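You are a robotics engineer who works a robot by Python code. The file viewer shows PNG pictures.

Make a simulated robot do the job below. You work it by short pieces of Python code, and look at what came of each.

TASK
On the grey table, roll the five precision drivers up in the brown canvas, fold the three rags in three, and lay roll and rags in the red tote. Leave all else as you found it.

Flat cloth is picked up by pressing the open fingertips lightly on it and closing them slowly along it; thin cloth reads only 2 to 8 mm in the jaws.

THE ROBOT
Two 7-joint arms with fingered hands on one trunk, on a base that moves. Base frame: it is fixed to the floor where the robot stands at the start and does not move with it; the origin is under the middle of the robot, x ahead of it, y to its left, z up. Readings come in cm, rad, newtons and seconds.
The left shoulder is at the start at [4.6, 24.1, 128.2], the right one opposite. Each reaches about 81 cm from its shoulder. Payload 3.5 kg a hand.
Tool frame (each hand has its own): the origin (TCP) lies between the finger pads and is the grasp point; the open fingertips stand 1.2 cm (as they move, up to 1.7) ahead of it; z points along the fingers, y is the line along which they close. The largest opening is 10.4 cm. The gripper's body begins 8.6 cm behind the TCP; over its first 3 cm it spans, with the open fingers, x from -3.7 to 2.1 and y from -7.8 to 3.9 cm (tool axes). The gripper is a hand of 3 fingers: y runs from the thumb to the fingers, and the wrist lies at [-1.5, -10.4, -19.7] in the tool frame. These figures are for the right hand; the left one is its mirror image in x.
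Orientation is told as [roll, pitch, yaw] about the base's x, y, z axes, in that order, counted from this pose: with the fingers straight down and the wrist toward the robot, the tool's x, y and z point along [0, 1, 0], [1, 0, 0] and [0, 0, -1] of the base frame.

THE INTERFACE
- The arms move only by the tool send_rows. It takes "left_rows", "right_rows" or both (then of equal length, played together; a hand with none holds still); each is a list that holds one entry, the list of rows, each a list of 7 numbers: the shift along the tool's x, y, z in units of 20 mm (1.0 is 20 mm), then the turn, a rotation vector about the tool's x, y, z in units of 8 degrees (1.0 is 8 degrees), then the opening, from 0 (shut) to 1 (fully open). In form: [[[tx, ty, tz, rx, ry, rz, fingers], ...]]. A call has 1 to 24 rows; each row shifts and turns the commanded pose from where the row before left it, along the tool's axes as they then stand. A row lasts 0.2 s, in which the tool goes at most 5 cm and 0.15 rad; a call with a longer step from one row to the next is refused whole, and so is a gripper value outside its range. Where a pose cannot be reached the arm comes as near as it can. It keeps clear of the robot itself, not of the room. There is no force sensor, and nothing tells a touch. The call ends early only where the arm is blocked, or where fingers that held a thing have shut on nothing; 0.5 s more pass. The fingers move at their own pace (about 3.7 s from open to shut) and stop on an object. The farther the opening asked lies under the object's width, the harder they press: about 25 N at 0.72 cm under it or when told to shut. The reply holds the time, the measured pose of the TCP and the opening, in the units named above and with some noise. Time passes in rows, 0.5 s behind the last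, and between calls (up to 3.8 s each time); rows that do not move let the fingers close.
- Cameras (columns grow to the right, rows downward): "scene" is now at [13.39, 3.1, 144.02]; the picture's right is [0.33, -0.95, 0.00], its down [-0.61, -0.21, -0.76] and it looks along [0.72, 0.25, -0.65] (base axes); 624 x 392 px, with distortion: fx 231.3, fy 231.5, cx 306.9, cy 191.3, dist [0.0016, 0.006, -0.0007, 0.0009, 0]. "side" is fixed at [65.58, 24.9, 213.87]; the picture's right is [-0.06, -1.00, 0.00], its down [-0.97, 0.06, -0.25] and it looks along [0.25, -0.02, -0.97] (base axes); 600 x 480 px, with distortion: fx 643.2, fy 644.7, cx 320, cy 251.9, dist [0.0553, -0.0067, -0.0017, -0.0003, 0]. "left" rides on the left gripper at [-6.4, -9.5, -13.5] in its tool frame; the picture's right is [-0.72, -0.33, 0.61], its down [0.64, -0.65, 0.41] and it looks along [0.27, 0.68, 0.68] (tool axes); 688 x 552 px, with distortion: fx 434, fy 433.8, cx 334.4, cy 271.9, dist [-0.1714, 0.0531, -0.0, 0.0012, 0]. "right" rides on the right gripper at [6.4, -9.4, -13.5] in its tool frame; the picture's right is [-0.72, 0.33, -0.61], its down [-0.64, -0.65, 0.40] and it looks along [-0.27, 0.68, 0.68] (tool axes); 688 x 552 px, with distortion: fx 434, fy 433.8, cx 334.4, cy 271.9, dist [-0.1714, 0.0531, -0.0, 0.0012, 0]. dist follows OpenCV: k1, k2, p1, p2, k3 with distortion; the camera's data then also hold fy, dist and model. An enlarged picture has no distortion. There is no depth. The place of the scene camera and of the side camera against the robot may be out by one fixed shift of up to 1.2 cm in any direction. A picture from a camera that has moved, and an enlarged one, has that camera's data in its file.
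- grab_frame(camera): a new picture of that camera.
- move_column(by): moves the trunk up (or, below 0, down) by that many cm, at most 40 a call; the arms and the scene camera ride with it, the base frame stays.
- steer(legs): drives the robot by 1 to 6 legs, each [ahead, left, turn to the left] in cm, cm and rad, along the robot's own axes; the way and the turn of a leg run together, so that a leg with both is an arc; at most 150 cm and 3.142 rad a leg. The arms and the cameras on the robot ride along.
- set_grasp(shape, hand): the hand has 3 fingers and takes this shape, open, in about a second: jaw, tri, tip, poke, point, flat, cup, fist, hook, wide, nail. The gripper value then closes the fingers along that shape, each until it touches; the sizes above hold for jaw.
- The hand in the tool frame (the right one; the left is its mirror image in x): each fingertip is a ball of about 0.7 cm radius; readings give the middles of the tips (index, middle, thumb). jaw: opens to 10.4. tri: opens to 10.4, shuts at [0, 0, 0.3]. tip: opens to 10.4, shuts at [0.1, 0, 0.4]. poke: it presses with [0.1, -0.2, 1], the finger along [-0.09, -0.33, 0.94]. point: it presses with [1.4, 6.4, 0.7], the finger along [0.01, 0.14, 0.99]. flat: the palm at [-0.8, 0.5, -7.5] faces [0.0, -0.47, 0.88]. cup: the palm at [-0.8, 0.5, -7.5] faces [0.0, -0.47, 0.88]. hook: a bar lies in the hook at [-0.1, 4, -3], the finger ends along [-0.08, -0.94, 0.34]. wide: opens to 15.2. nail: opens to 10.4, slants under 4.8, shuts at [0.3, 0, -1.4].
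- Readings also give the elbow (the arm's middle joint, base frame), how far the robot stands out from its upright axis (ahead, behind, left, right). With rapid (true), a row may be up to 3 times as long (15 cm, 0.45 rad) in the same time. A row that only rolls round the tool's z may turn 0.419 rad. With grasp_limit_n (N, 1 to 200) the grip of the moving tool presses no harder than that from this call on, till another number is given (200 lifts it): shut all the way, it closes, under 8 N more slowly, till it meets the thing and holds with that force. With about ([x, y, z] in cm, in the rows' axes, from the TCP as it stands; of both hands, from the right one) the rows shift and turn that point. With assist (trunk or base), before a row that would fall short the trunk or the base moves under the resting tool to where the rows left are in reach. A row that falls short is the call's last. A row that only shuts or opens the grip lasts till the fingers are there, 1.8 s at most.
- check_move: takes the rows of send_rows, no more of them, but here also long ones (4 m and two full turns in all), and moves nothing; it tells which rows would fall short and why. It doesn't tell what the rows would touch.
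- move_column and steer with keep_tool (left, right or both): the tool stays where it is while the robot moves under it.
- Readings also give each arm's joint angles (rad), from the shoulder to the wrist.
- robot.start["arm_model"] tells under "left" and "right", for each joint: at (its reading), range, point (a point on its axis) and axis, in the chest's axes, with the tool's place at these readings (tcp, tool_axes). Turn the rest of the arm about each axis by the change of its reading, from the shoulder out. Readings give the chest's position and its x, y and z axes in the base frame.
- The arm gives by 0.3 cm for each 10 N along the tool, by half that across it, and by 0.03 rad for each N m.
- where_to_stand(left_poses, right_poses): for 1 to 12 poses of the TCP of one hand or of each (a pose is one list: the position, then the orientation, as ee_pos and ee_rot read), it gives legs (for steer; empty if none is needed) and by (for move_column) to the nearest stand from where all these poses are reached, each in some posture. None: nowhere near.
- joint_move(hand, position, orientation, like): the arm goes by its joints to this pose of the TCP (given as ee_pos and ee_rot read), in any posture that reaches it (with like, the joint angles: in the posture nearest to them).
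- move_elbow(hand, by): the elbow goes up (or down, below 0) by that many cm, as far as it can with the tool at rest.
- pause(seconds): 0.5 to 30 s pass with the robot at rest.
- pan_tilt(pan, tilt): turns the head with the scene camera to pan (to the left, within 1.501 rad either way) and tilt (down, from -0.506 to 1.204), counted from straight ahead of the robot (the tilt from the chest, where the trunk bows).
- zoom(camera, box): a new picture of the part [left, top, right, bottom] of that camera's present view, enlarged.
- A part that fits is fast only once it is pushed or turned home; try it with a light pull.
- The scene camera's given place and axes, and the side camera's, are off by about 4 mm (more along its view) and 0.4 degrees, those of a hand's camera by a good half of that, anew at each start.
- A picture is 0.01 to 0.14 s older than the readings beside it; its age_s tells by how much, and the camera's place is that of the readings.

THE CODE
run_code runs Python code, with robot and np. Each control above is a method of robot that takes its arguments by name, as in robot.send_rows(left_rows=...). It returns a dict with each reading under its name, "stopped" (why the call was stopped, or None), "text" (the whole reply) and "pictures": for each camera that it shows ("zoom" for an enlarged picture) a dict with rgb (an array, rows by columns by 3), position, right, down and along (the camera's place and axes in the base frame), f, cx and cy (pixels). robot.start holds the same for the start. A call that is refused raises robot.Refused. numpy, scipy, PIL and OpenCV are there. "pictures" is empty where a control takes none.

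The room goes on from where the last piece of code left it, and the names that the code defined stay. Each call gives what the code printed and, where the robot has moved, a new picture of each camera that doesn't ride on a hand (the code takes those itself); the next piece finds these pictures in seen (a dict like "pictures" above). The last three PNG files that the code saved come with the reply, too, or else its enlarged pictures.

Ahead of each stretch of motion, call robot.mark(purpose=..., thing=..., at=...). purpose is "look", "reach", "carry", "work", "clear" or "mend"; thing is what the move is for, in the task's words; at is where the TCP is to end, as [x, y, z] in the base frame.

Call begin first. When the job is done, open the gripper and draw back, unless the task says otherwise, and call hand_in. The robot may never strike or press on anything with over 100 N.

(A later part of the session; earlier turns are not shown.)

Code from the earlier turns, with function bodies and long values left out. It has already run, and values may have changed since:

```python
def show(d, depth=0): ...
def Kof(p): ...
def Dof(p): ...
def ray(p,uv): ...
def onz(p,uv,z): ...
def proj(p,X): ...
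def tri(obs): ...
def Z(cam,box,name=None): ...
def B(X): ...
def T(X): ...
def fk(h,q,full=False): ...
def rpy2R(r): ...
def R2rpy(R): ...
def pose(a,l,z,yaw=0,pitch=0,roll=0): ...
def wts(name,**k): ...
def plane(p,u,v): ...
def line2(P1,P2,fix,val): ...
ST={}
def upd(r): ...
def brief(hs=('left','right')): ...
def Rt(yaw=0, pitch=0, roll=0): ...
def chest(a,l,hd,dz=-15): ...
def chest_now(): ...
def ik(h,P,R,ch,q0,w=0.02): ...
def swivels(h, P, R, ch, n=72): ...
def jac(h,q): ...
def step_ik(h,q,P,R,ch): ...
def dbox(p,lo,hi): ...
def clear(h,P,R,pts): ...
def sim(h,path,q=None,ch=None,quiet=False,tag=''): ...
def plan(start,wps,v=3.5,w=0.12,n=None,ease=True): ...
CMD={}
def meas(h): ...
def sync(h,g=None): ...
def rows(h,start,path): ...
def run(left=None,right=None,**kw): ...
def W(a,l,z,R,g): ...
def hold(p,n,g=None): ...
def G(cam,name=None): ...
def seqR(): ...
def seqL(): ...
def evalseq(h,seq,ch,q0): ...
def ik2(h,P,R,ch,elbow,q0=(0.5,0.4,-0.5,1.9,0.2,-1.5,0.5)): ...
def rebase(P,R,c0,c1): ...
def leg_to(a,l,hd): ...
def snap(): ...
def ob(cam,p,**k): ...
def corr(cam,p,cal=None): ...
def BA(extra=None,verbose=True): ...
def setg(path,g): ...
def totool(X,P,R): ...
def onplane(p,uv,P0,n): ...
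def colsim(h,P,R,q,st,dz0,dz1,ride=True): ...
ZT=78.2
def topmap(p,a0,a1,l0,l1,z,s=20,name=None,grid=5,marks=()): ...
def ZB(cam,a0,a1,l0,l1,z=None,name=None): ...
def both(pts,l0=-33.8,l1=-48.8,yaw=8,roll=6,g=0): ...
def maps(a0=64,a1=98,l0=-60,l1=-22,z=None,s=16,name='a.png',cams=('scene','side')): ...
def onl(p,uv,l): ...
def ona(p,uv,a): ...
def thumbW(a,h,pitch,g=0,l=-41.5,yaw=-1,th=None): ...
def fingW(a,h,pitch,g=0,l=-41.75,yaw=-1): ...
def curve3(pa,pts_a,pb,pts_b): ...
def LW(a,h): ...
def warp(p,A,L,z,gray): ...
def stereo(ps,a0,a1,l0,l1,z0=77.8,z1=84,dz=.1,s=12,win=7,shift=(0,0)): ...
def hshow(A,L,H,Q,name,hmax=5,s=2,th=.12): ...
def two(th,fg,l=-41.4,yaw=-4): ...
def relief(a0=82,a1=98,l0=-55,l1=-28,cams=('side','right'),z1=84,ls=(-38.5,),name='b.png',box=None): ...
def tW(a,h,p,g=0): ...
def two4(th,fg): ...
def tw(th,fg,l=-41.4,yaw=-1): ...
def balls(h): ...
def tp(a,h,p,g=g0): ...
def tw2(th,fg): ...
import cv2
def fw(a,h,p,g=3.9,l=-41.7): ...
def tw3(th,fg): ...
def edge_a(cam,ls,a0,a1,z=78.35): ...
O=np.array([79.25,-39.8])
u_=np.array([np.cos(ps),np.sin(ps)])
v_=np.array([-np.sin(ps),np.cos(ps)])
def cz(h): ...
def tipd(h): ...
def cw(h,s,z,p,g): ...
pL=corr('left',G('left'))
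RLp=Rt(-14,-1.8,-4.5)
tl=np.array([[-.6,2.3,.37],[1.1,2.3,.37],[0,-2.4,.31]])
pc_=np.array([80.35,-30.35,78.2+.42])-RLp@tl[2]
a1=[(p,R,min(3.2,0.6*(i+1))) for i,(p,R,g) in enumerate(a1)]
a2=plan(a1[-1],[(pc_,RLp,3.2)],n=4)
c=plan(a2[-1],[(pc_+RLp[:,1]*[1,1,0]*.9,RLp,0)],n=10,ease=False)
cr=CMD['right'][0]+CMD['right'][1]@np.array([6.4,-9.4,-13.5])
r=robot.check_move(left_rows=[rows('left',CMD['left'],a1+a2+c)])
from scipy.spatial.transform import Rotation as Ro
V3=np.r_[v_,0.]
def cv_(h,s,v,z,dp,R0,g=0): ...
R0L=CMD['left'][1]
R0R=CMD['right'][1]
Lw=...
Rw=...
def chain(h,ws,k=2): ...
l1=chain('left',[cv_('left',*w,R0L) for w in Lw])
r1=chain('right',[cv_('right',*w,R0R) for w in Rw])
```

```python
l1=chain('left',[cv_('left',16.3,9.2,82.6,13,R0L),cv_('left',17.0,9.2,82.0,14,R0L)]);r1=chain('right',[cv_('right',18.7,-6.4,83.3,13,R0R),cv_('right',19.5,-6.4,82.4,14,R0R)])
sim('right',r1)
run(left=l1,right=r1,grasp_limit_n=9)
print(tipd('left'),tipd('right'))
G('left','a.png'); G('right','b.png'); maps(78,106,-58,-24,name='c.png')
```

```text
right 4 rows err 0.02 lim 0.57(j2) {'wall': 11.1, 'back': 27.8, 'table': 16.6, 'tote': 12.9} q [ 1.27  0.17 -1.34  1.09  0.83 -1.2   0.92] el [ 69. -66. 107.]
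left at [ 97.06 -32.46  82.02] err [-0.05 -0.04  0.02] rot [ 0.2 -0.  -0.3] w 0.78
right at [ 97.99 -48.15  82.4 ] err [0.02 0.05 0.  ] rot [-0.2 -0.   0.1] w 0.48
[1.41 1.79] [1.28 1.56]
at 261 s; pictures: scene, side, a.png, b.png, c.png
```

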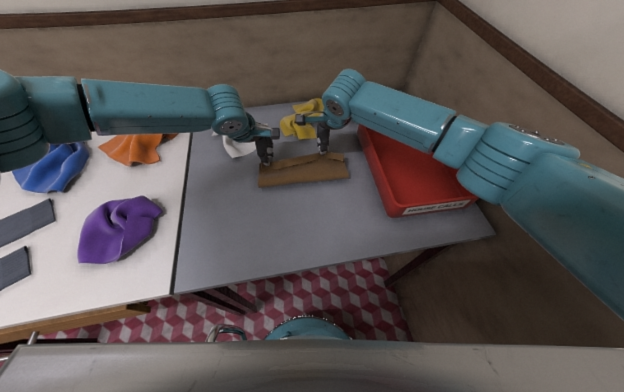

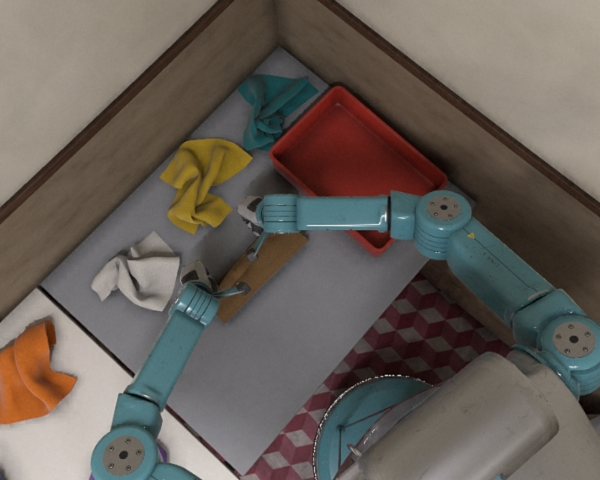

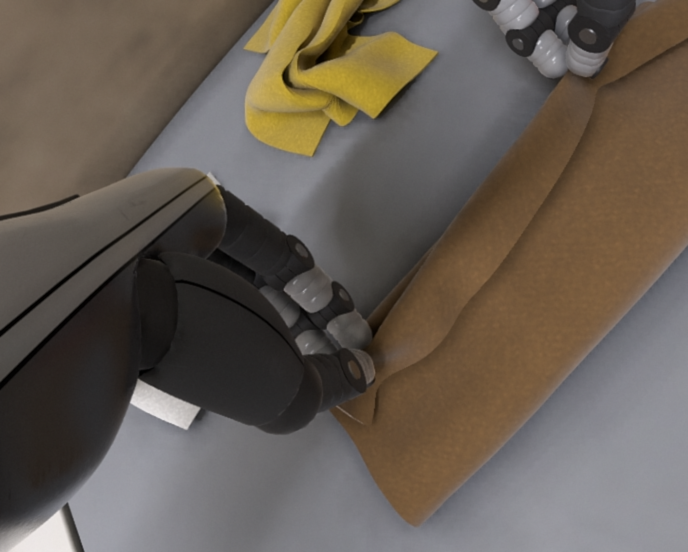

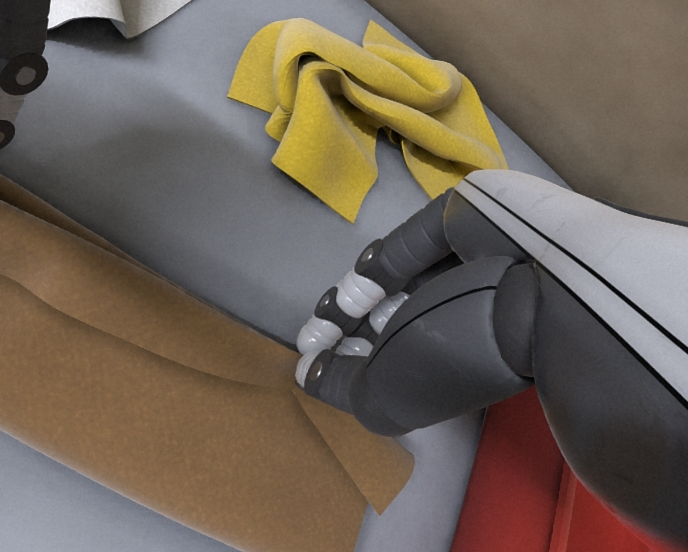

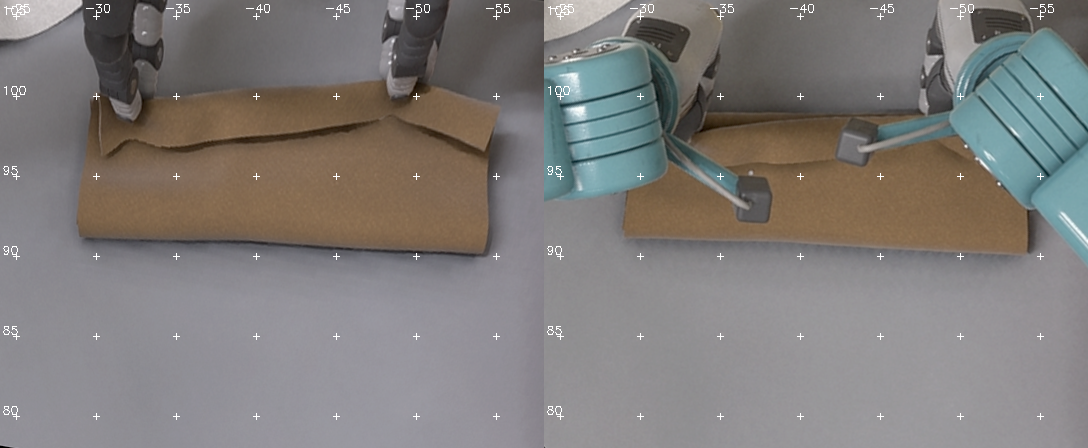

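```python
l1=plan(CMD['left'],[cv_('left',17.6,9.2,82.4,12,R0L,1.5),cv_('left',18.4,9.2,84.5,6,R0L,3.0),cv_('left',18.8,9.4,87,0,R0L,4.0)],n=8,ease=False)
r1=plan(CMD['right'],[cv_('right',20.0,-6.4,82.8,12,R0R,1.5),cv_('right',20.6,-6.4,84.8,6,R0R,3.0),cv_('right',20.8,-6.4,87,0,R0R,4.0)],n=8,ease=False)
l1=[(p,R,min(4,0.6*(i+2))) for i,(p,R,g) in enumerate(l1)];r1=[(p,R,min(4,0.6*(i+2))) for i,(p,R,g) in enumerate(r1)]
l1=hold(CMD['left'],1,0.7)+l1;r1=hold(CMD['right'],1,0.7)+r1
sim('right',r1)
robot.mark(purpose='clear',thing='brown canvas roll',at=B(r1[-1][0]).tolist())
run(left=l1,right=r1,grasp_limit_n=9)
G('left','a.png'); G('right','b.png'); maps(80,108,-58,-24,name='c.png')
```

```text
right 9 rows err 0.02 lim 0.57(j2) {'wall': 9.6, 'back': 27.8, 'table': 16.6, 'tote': 12.9} q [ 1.28  0.28 -1.36  1.38  0.6  -1.19  1.12] el [ 68. -69. 108.]
left at [ 98.99 -32.41  86.99] err [ 0.07  0.   -0.01] rot [-0.1  0.   0.1] w 4.03
right at [ 99.22 -48.35  86.95] err [-0.05 -0.01 -0.05] rot [-0.1  0.1  0.2] w 3.77
at 263 s; pictures: scene, side, a.png, b.png, c.png
```

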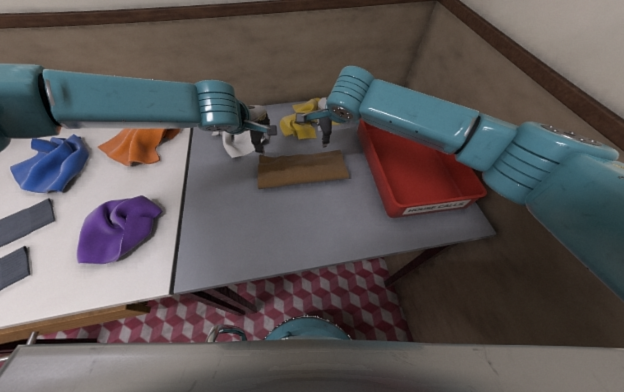

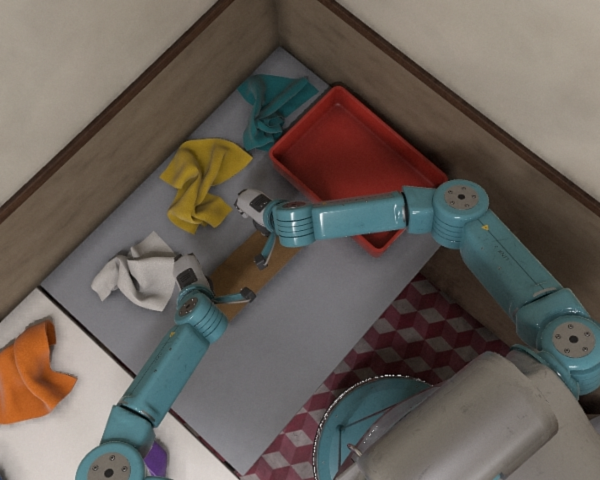

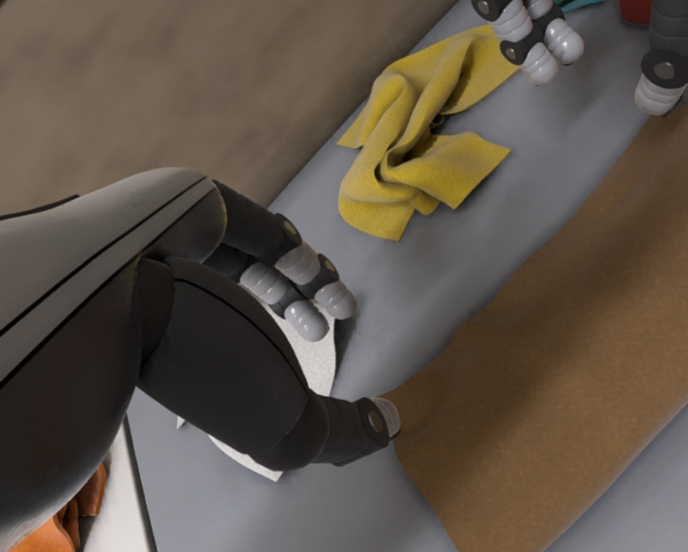

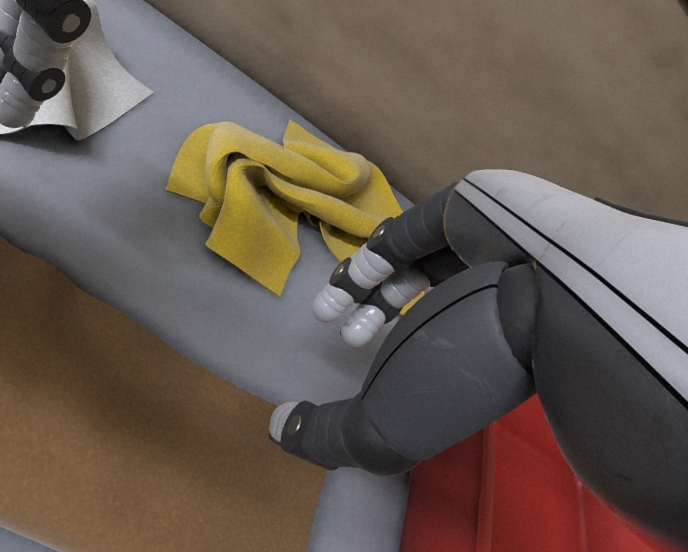

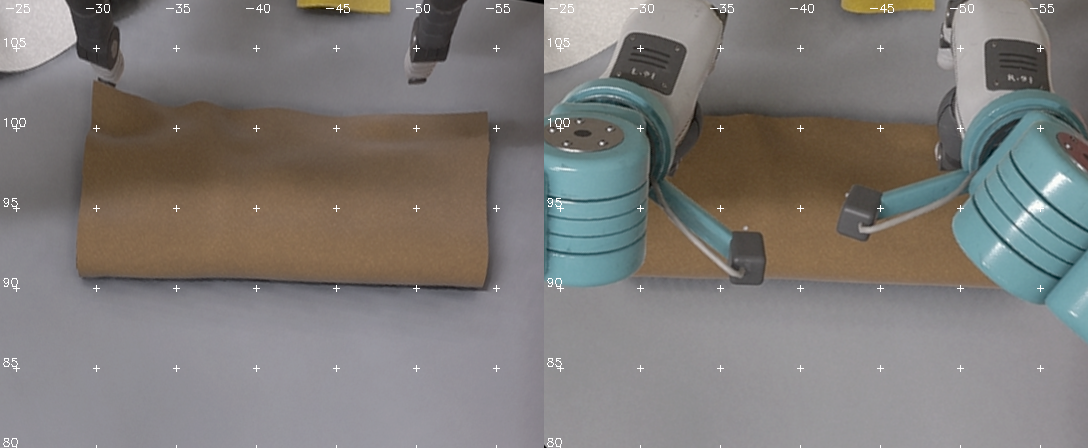

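```python
relief(88,104,-55,-28,cams=('scene','side'),z1=83,ls=(-37,-40,-43),name='a.png')
relief(88,104,-55,-28,cams=('left','right'),z1=83,ls=(-37,-40,-43),name='b.png')
zS=ZB('scene',86,106,-57,-26,name='c.png')
```

```text
-37 104.0:-0.1 103.5:-0.2 103.0:-0.3 102.5:0.4 102.0:0.5 101.5:3.4 101.0:0.9 100.5:1.0 100.0:3.8 99.5:0.5 99.0:1.9 98.5:2.0 98.0:2.1 97.5:2.1 97.0:2.1 96.5:2.1 96.0:2.1 95.5:2.1 95.0:2.0 94.5:2.0 94.0:2.1 93.5:1.2 93.0:3.8 91.5:1.0 91.0:0.6 90.5:0.6 90.0:0.7 89.5:0.7 89.0:-0.0 88.5:0.2
-40 104.0:3.1 103.5:2.5 103.0:2.5 102.5:0.3 102.0:0.3 101.5:0.5 101.0:0.6 100.5:0.7 100.0:3.7 99.5:1.2 99.0:1.4 98.5:0.6 98.0:1.3 97.5:1.9 97.0:2.0 96.5:2.0 96.0:2.2 95.5:2.2 95.0:2.2 94.5:2.2 94.0:2.2 93.5:2.1 93.0:2.2 92.5:2.2 92.0:2.1 91.5:2.1 91.0:2.0 90.5:0.6 90.0:0.6 89.5:0.7 89.0:-0.4 88.5:-0.3
-43 104.0:4.1 103.5:1.2 103.0:1.2 102.5:-0.1 102.0:0.1 101.5:0.5 101.0:0.6 100.5:0.7 100.0:0.8 99.0:1.5 98.5:1.5 98.0:1.6 97.5:1.7 97.0:0.8 96.5:2.0 96.0:0.8 95.5:0.9 95.0:3.7 94.5:3.9 92.0:2.1 91.5:2.0 91.0:2.0 90.5:0.5 90.0:0.5 89.5:0.6 89.0:-0.1 88.5:-0.1
-37 104.0:-0.4 103.5:1.8 103.0:2.3 102.5:-0.4 102.0:-0.1 101.5:0.3 101.0:0.9 100.5:1.5 100.0:2.0 99.5:2.0 99.0:2.0 98.5:2.2 98.0:2.4 97.5:2.4 97.0:2.4 96.5:2.4
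-40 104.0:-0.2 103.5:-0.1 103.0:0.2 102.5:-0.4 102.0:-0.4 101.5:0.2 101.0:0.7 100.5:1.4 100.0:1.6 99.5:1.7 99.0:1.7 98.5:1.9 98.0:2.0 97.5:2.2 97.0:2.2
-43 104.0:3.5 103.5:3.5 103.0:3.6 102.5:-0.4 102.0:-0.4 101.5:0.4 101.0:1.0 100.5:1.0 100.0:1.4 99.5:1.8 99.0:2.3
at 263 s; pictures: a.png, b.png, c.png
```

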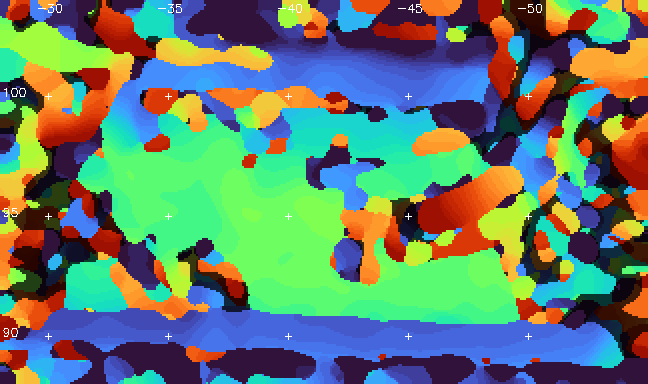

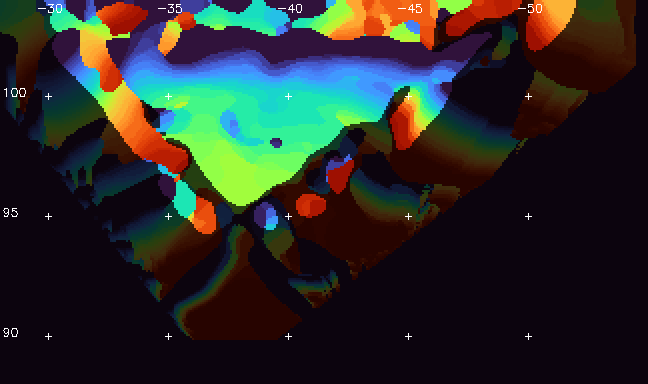

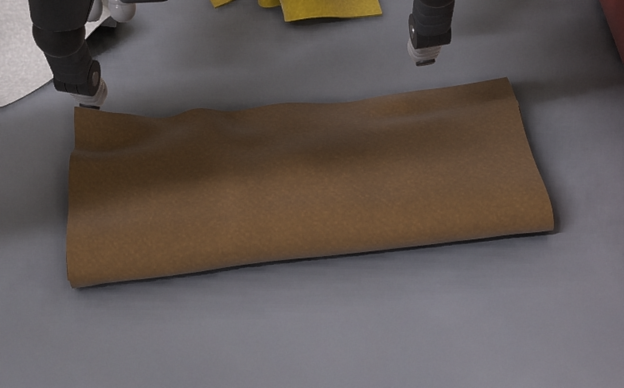

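```python
def tw4(th,fg): return two(th,fg,l=-42.0,yaw=-3)
ra=plan(CMD['right'],[tw4((94.5,7.0),(101.5,7.0)),tw4((93.2,5.0),(101.7,2.8)),tw4((92.9,3.45),(101.6,0.72))],n=10)
rb=plan(ra[-1],[tw4((91.3,3.6),(99.7,0.74))],n=3,ease=False)
rc=plan(rb[-1],[tw4((91.2,4.5),(98.8,3.3))],n=4,ease=False)
rd=plan(rc[-1],[tw4((91.8,4.9),(96.6,4.7)),tw4((93.5,5.3),(94.95,5.3))],n=10,ease=False)
print([round(float(x[2]),1) for x in ra+rb+rc+rd])
re_=plan(rd[-1],[W(91,-41.9,85.6,Rt(-3,-4,0),0),W(87,-41.7,84.8,Rt(-3,-6,0),0),W(84,-41.5,81.6,Rt(-3,-6,0),0),W(76.2,-41.1,80.6,Rt(-3,-3,0),0)],v=1.6)
sim('right',ra+rb+rc+rd);sim('right',ra+rb+rc+rd+re_)
la=plan(CMD['left'],[W(95,-26,88,Rt(-40,-12,-2),4),W(88,-20.5,86,Rt(-75,-28,2),4)],n=12)
sim('left',la)
r=robot.check_move(left_rows=[rows('left',CMD['left'],la+hold(la[-1],5))],right_rows=[rows('right',CMD['right'],ra+rb+rc)]);print(r['text'][:100])
for (pl,Rl,_),(pr,Rr,_) in zip(la,ra):
    cl=pl+Rl@np.array([-6.4,-9.5,-13.5]);cr=pr+Rr@np.array([6.4,-9.4,-13.5]);print(np.linalg.norm(cl-cr).round(1),end=' ')
```

```text
[4.2, 4.5, 5.0, 5.4, 5.9, 6.3, 6.8, 7.2, 7.5, 7.7, 7.6, 7.5, 7.4, 7.1, 6.8, 6.5, 6.2, 5.8, 5.3, 4.8, 4.3, 3.8, 3.4, 2.5, 1.7, 0.8, 0.0]
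 right 27 rows err 0.02 lim 0.34(j2) {'wall': 10.4, 'back': 27.1, 'table': 15.1, 'tote': 14.2} q [ 1.21  0.2  -1.46  1.51  0.42 -1.29  1.27] el [ 68. -67. 105.]
 right 42 rows err 0.02 lim 0.34(j2) {'wall': 8.9, 'back': 27.1, 'table': 13.1, 'tote': 12.7} q [ 0.99  0.34 -1.64  2.1   0.13 -1.67  1.57] el [ 63. -70. 100.]
 left 12 rows err 0.02 lim 0.35(j3) {'wall': 48.7, 'back': 30.2, 'table': 12.9, 'tote': 28.1} q [ 1.63  1.19 -2.21  1.83  0.3   0.38  0.79] el [ 69.  13. 116.]
every row is in reach
left fingertips at the last pose, as now bent (base frame): [[78.7, 45.9, 86.9
7.0 7.5 8.7 10.7 13.6 16.8 20.2 23.4 26.1 28.6
at 263 s; pictures: scene, side
```

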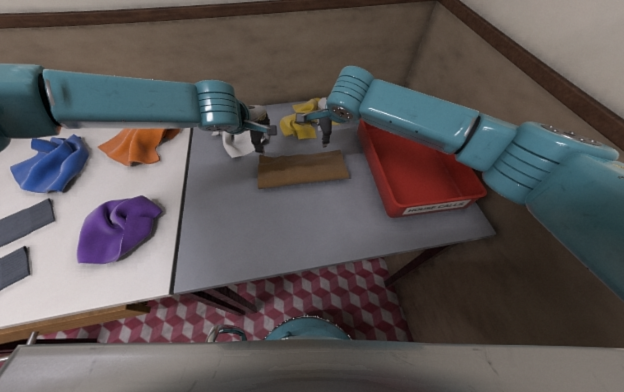

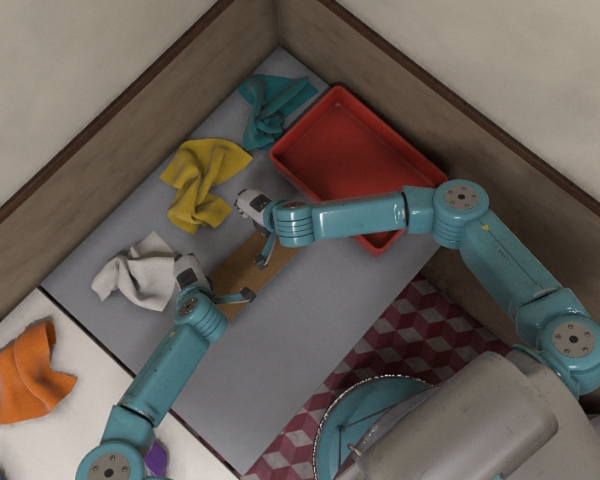

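```python
brief()
R_=hold(CMD['right'],2)+ra+rb
L_=la+hold(la[-1],len(R_)-len(la))
robot.mark(purpose='mend',thing='outer flap of the brown canvas',at=B(rb[-1][0]).tolist())
run(left=L_,right=R_,grasp_limit_n=7)
print(balls('right'))
G('left','a.png'); G('right','b.png'); maps(80,108,-58,-24,name='c.png')
```

```text
left T [ 98.99 -32.41  86.99] rpy [ -4.6  -1.8 -13.9] w 4.03 elbow [ 80.  -2. 116.] q [1.632, 0.572, -1.892, 1.681, 0.752, -0.925, 1.452] tips [[-0.64, 2.66, 0.49], [1.15, 2.71, 0.48], [0.01, -2.83, 0.25]]
right T [ 99.22 -48.35  86.95] rpy [ 3.1 -0.8 -7. ] w 3.77 elbow [ 68. -69. 107.] q [1.278, 0.281, -1.344, 1.377, 0.595, -1.201, 1.11] tips [[0.55, 2.67, 0.41], [-1.11, 2.65, 0.31], [0.01, -2.75, 0.3]]
t 263.0 base [ 39.71 -33.47] -10.1 chest [ 44.75 -34.72 119.37] bow 7.9 out [67.0, 24.0, 45.0, 37.0] stopped None
left at [ 88.   -20.48  86.  ] err [-0.    0.02  0.  ] rot [ 0.2 -0.   0. ] w 4.03
right at [ 95.61 -42.02  80.66] err [ 0.01 -0.01 -0.04] rot [ 0.1 -0.2  0.1] w 7.58
[[99.64, -41.64, 0.7], [99.6, -43.34, 0.66], [91.25, -41.82, 3.55]]
at 266 s; pictures: scene, side, a.png, b.png, c.png
```

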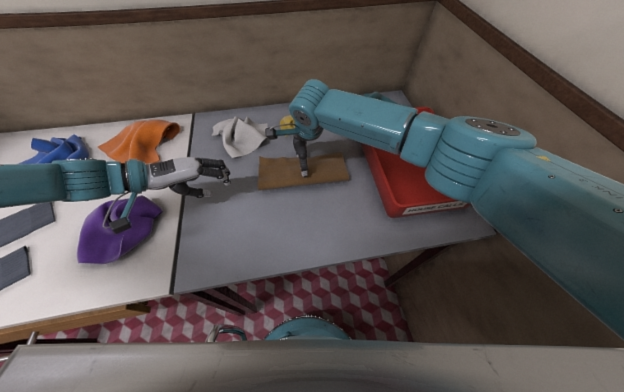

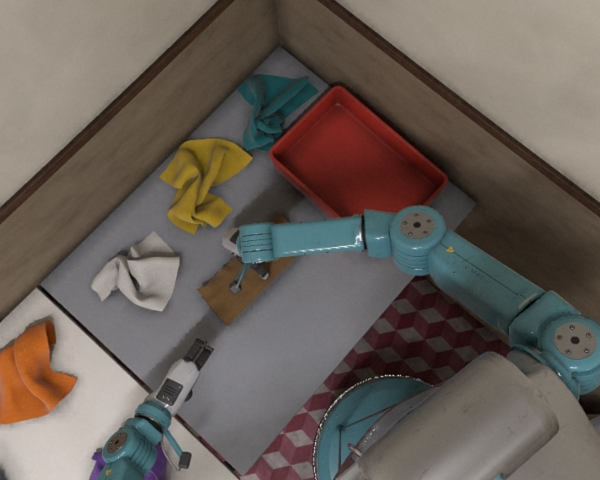

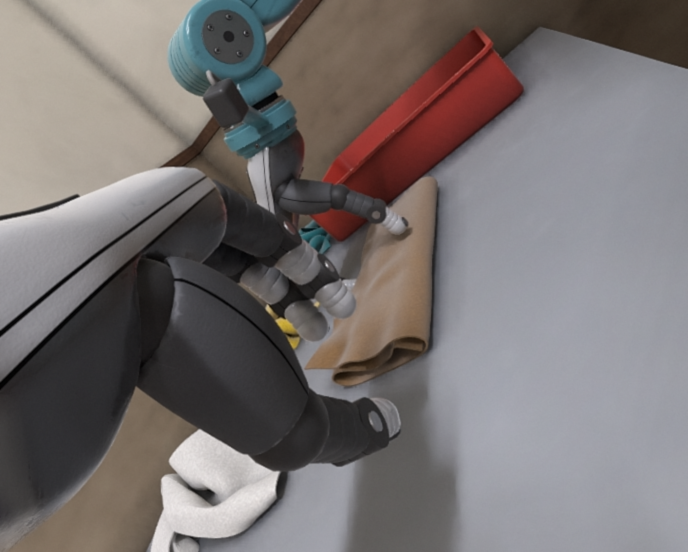

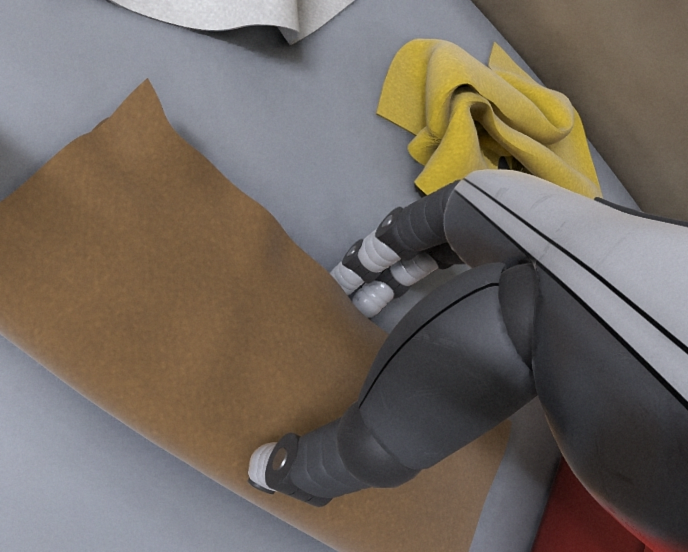

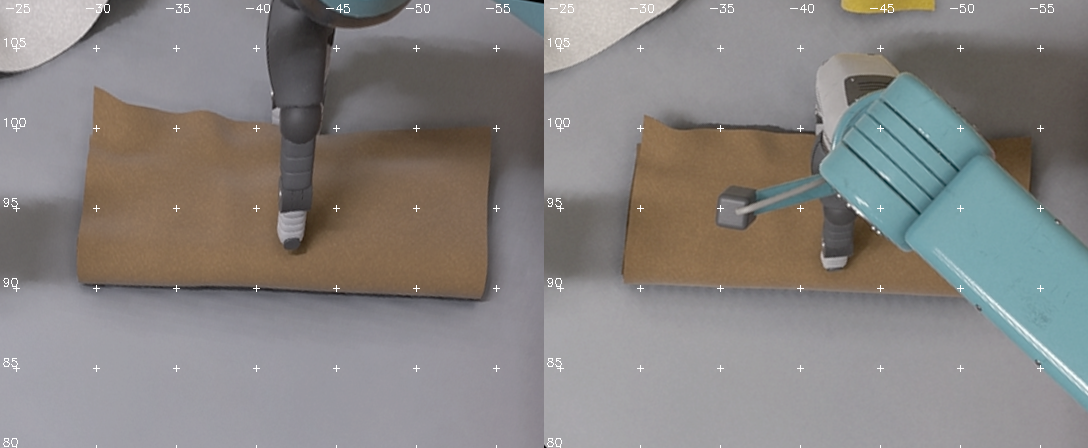

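```python
zL=corr('left',Z('left',[295,305,445,425],'a.png')); zR=corr('right',Z('right',[250,200,450,360],'b.png'))
```

```text
at 266 s; pictures: a.png, b.png
```

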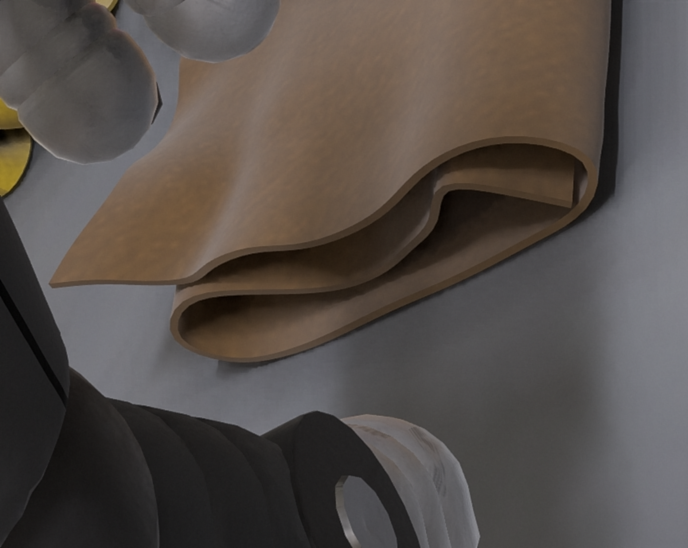

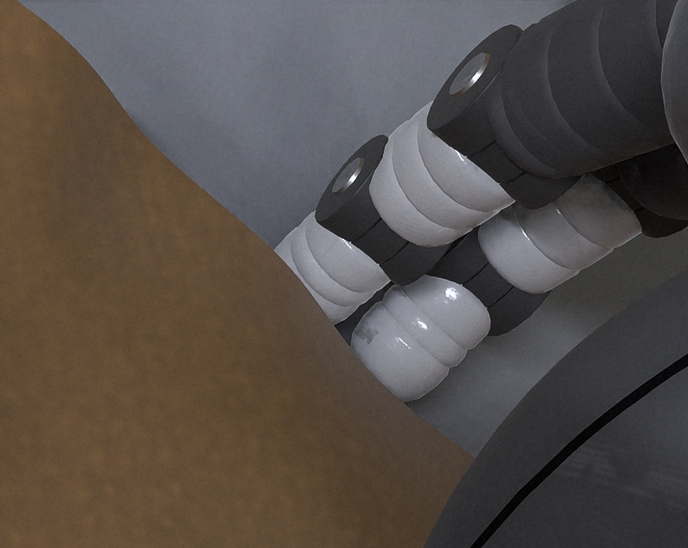

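```python
rc=plan(CMD['right'],[tw4((91.0,4.2),(99.25,1.7)),tw4((90.8,5.0),(98.3,3.5))],n=5,ease=False)
run(right=rc,grasp_limit_n=7)
print(balls('right'))
Z('left',[280,200,480,400],'a.png'); G('right','b.png')
```

```text
right at [ 94.65 -41.97  82.75] err [ 0.03  0.04 -0.04] rot [0.  0.  0.1] w 6.44
[[98.63, -41.51, 3.39], [98.39, -43.24, 3.43], [90.89, -41.84, 5.03]]
at 268 s; pictures: scene, side, a.png, b.png
```

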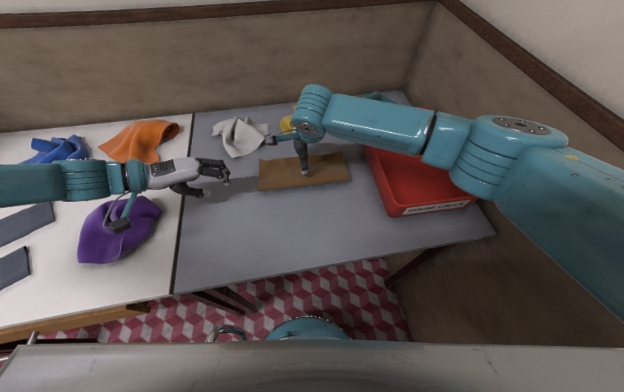

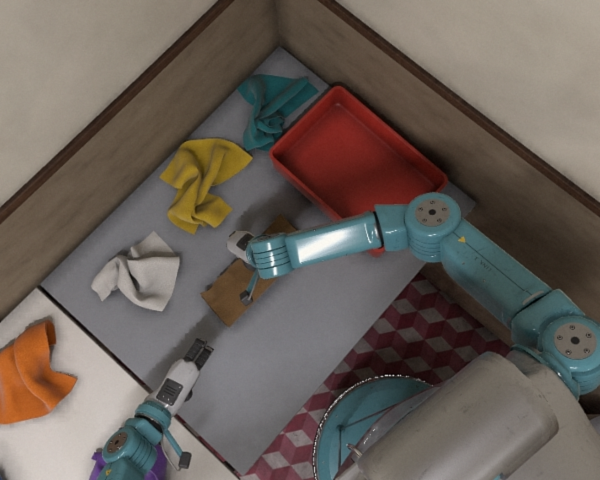

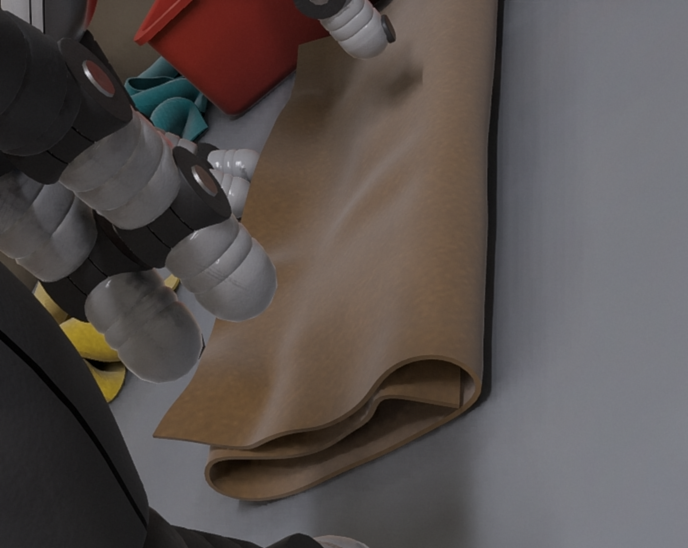

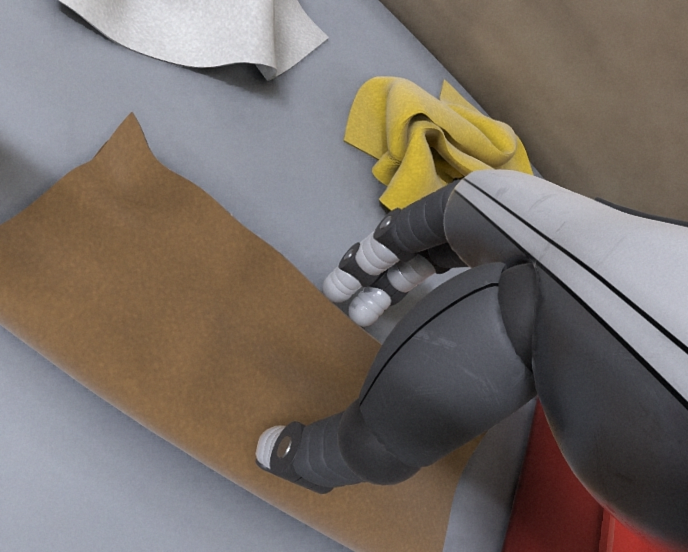

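```python
rc=plan(CMD['right'],[tw4((90.2,5.1),(97.0,3.3)),tw4((89.6,5.2),(95.4,3.6))],n=5,ease=False)
run(right=rc,grasp_limit_n=7)
print(balls('right'))
Z('left',[280,170,510,400],'a.png'); G('right','b.png')
```

```text
right at [ 92.65 -42.03  82.93] err [ 0.06 -0.03 -0.01] rot [-0. -0. -0.] w 4.48
[[95.47, -41.52, 3.52], [95.26, -43.3, 3.66], [89.78, -41.95, 5.18]]
at 270 s; pictures: scene, side, a.png, b.png
```

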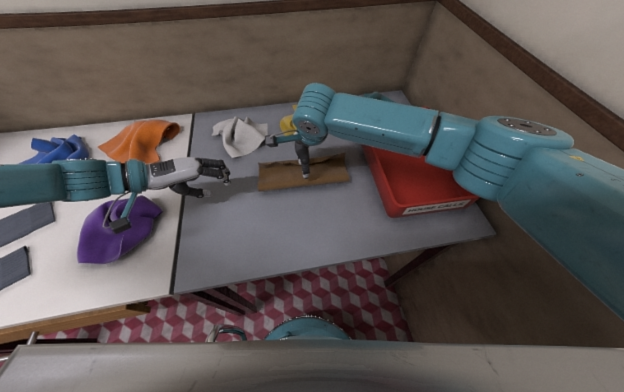

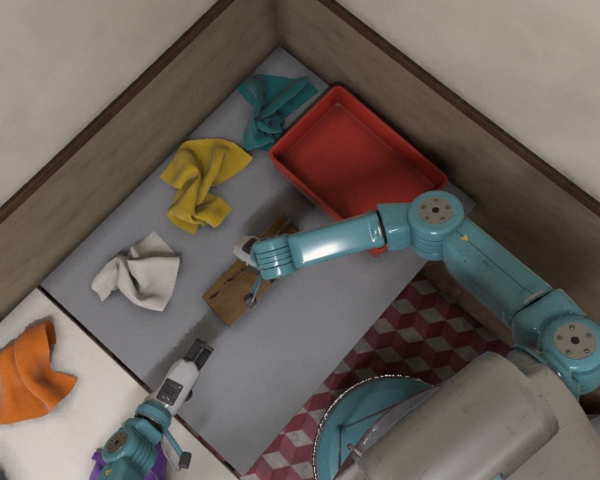

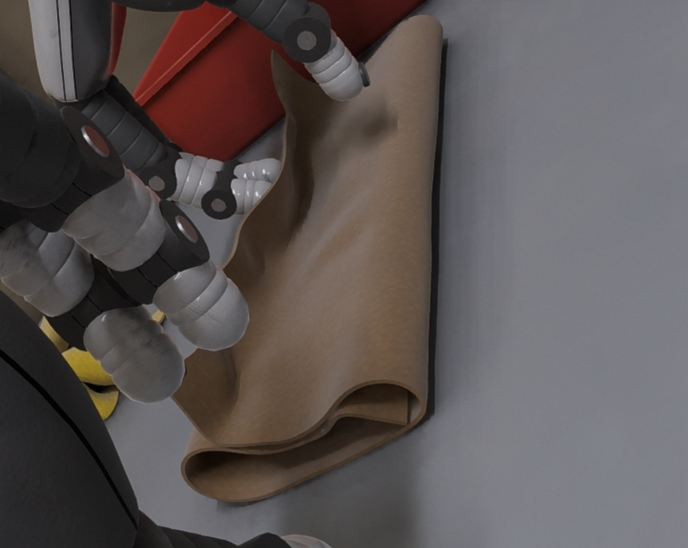

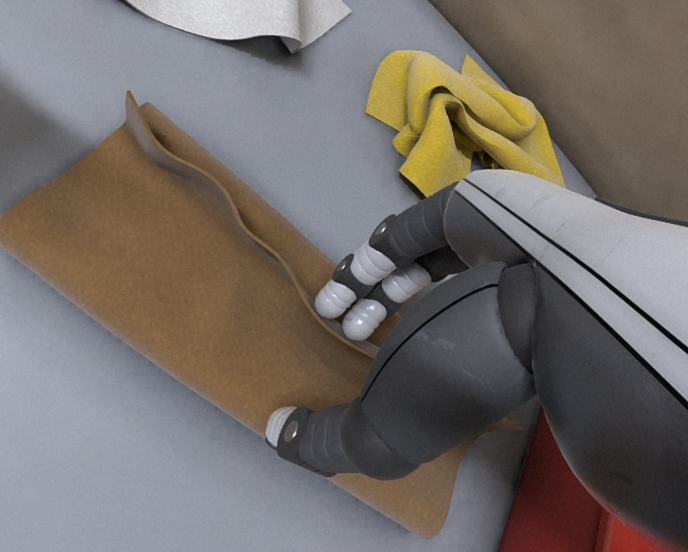

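```python
rd=plan(CMD['right'],[tw4((91.2,3.9),(94.8,3.6)),tw4((93.05,3.6),(94.5,3.6))],n=8,ease=False)
rd=[(p,R,max(0,4.4-0.6*(i+1))) for i,(p,R,g) in enumerate(rd)]
rd+=hold(rd[-1],2,0)
run(right=rd,grasp_limit_n=8)
print(balls('right'),tipd('right'),ST['right_grip_width'])
G('right','b.png')
```

```text
right at [ 93.78 -42.04  82.2 ] err [ 0.02 -0.05  0.05] rot [0.  0.2 0.1] w 0.0
[[94.02, -41.4, 3.68], [93.86, -43.16, 3.56], [93.14, -42.02, 3.56]] [1.09 1.35] 0.0
at 272 s; pictures: scene, side, b.png
```

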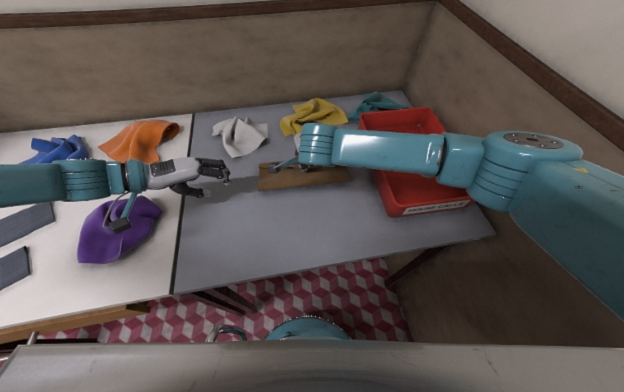

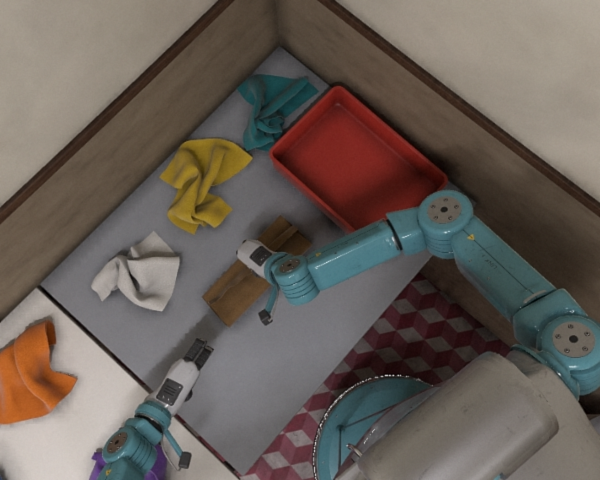

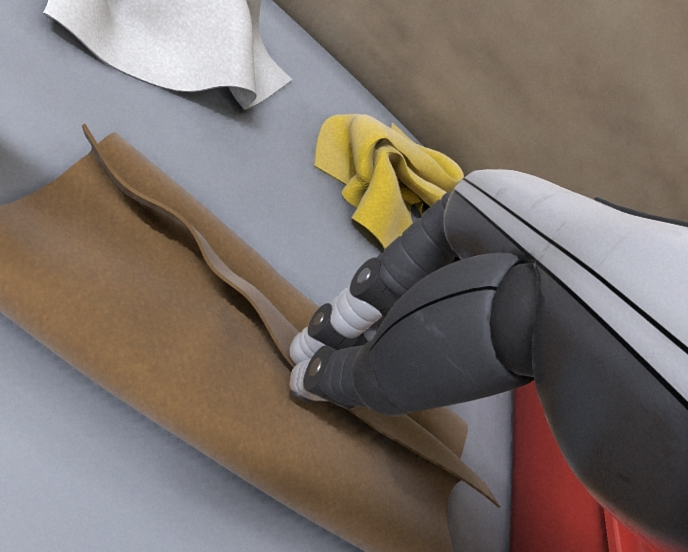

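```python
re_=plan(CMD['right'],[W(92.3,-41.9,85.8,Rt(-3,0,0),0),W(88,-41.7,87.6,Rt(-3,0,0),0),W(83.7,-41.5,85.3,Rt(-3,0,0),0),W(80.5,-41.3,81.8,Rt(-3,1,0),0),W(73.6,-40.9,80.6,Rt(-3,3,0),0)],v=1.8)
print(len(re_));sim('right',re_)
r=robot.check_move(right_rows=[rows('right',CMD['right'],re_)]);print(r['text'][:100])
if r['text'].startswith('every row'):
    robot.mark(purpose='mend',thing='outer flap of the brown canvas',at=B(re_[-1][0]).tolist())
    run(right=re_,grasp_limit_n=9)
    print(balls('right'),tipd('right'));brief(['right'])
    G('left','a.png'); G('right','b.png'); maps(68,100,-58,-24,name='c.png')
```

```text
16
 right 16 rows err 0.02 lim 0.33(j6) {'wall': 8.9, 'back': 36.2, 'table': 14.0, 'tote': 13.8} q [ 1.11  0.33 -1.74  2.14  0.31 -1.68  1.69] el [ 65. -70. 102.]
every row is in reach
right fingertips at the last pose, as now bent (base frame): [[80.6, 23.8, 80.
right at [ 73.62 -40.91  80.6 ] err [ 0.02 -0.01  0.  ] rot [ 0.1 -0.1 -0. ] w 0.0
[[73.68, -40.3, 1.98], [73.81, -41.93, 1.96], [72.87, -40.98, 2.09]] [1.06 1.35]
right T [ 73.62 -40.91  80.6 ] rpy [ 0.1  2.9 -3. ] w 0.0 elbow [ 65. -70. 102.] q [1.114, 0.326, -1.745, 2.14, 0.311, -1.672, 1.698] tips [[0.61, 0.05, 0.42], [-1.01, 0.27, 0.42], [-0.11, -0.73, 0.35]]
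t 276.1 base [ 39.71 -33.47] -10.1 chest [ 44.73 -34.7  119.4 ] bow 7.9 out [49.0, 24.0, 58.0, 37.0] stopped None
at 277 s; pictures: scene, side, a.png, b.png, c.png
```

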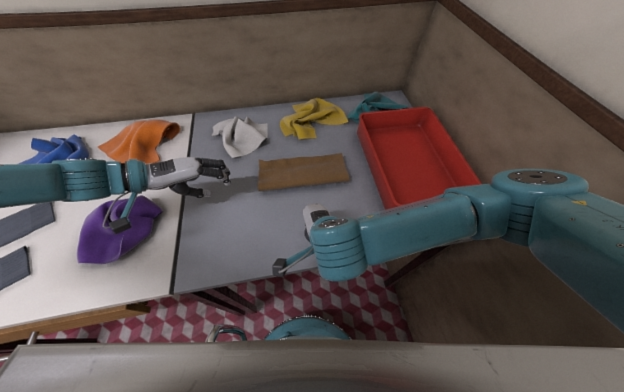

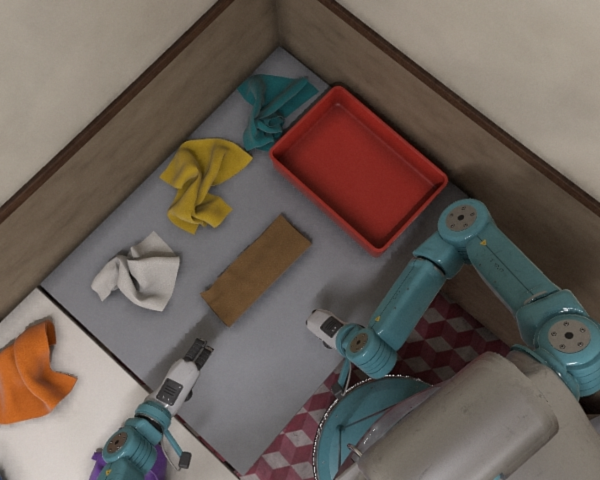

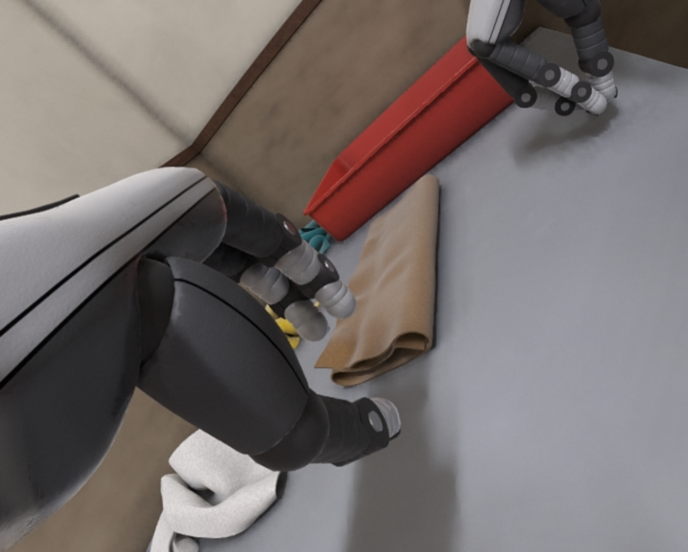

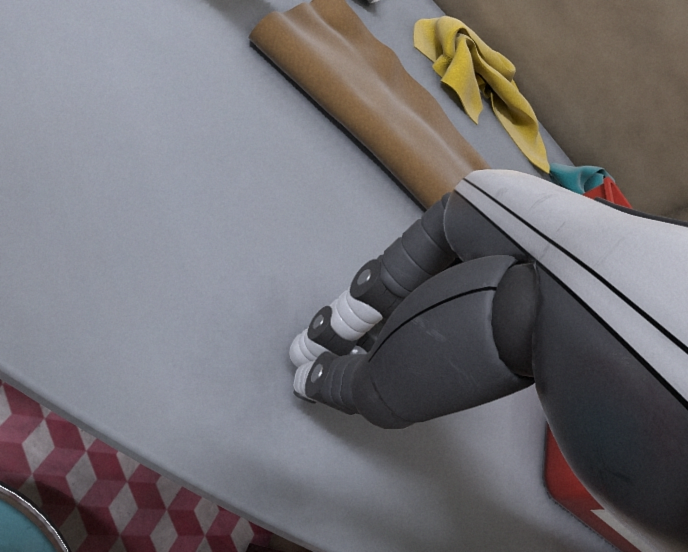

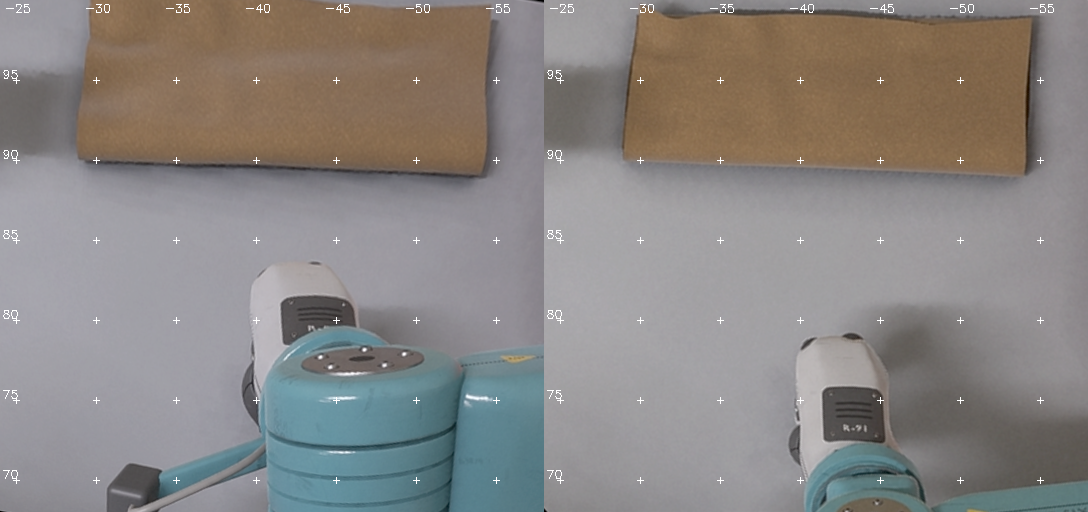

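```python
zS=ZB('side',94,103,-50,-28,name='a.png'); zC=ZB('scene',88,103,-55,-28,name='b.png'); zL=corr('left',Z('left',[295,305,445,425],'c.png'))
def prof(p,l,a0,a1,z):
    aa=np.arange(a0,a1,.05);uv=proj(p,B([[a,l,z] for a in aa])).astype(np.float32)
    c=cv2.remap(np.ascontiguousarray(p['rgb']),uv[:,:1],uv[:,1:],cv2.INTER_LINEAR)[:,0].astype(float)
    br=(c[:,0]-c[:,2])/(c.sum(1)+1)>0.1
    return round(aa[np.where(br)[0].max()],2)
for l in (-33,-36,-39,-41,-43,-46):
    s0=prof(zS,l,95,103,ZT);c0=prof(zC,l,95,103,ZT)
    cs=T(zS['position']);cc=T(zC['position'])
    ks=(s0-cs[0])/(cs[2]-ZT);kc=(c0-cc[0])/(cc[2]-ZT);h=(c0-s0)/(kc-ks)
    print(l,s0,c0,'edge a',round(s0-ks*h,2),'h',round(h,2))
```

```text
-33 99.15 100.6 edge a 98.53 h 2.37
-36 99.2 100.65 edge a 98.58 h 2.37
-39 99.2 100.45 edge a 98.66 h 2.05
-41 99.2 100.55 edge a 98.62 h 2.21
-43 99.15 100.35 edge a 98.63 h 1.98
-46 98.95 99.95 edge a 98.51 h 1.66
at 280 s; pictures: a.png, b.png, c.png
```

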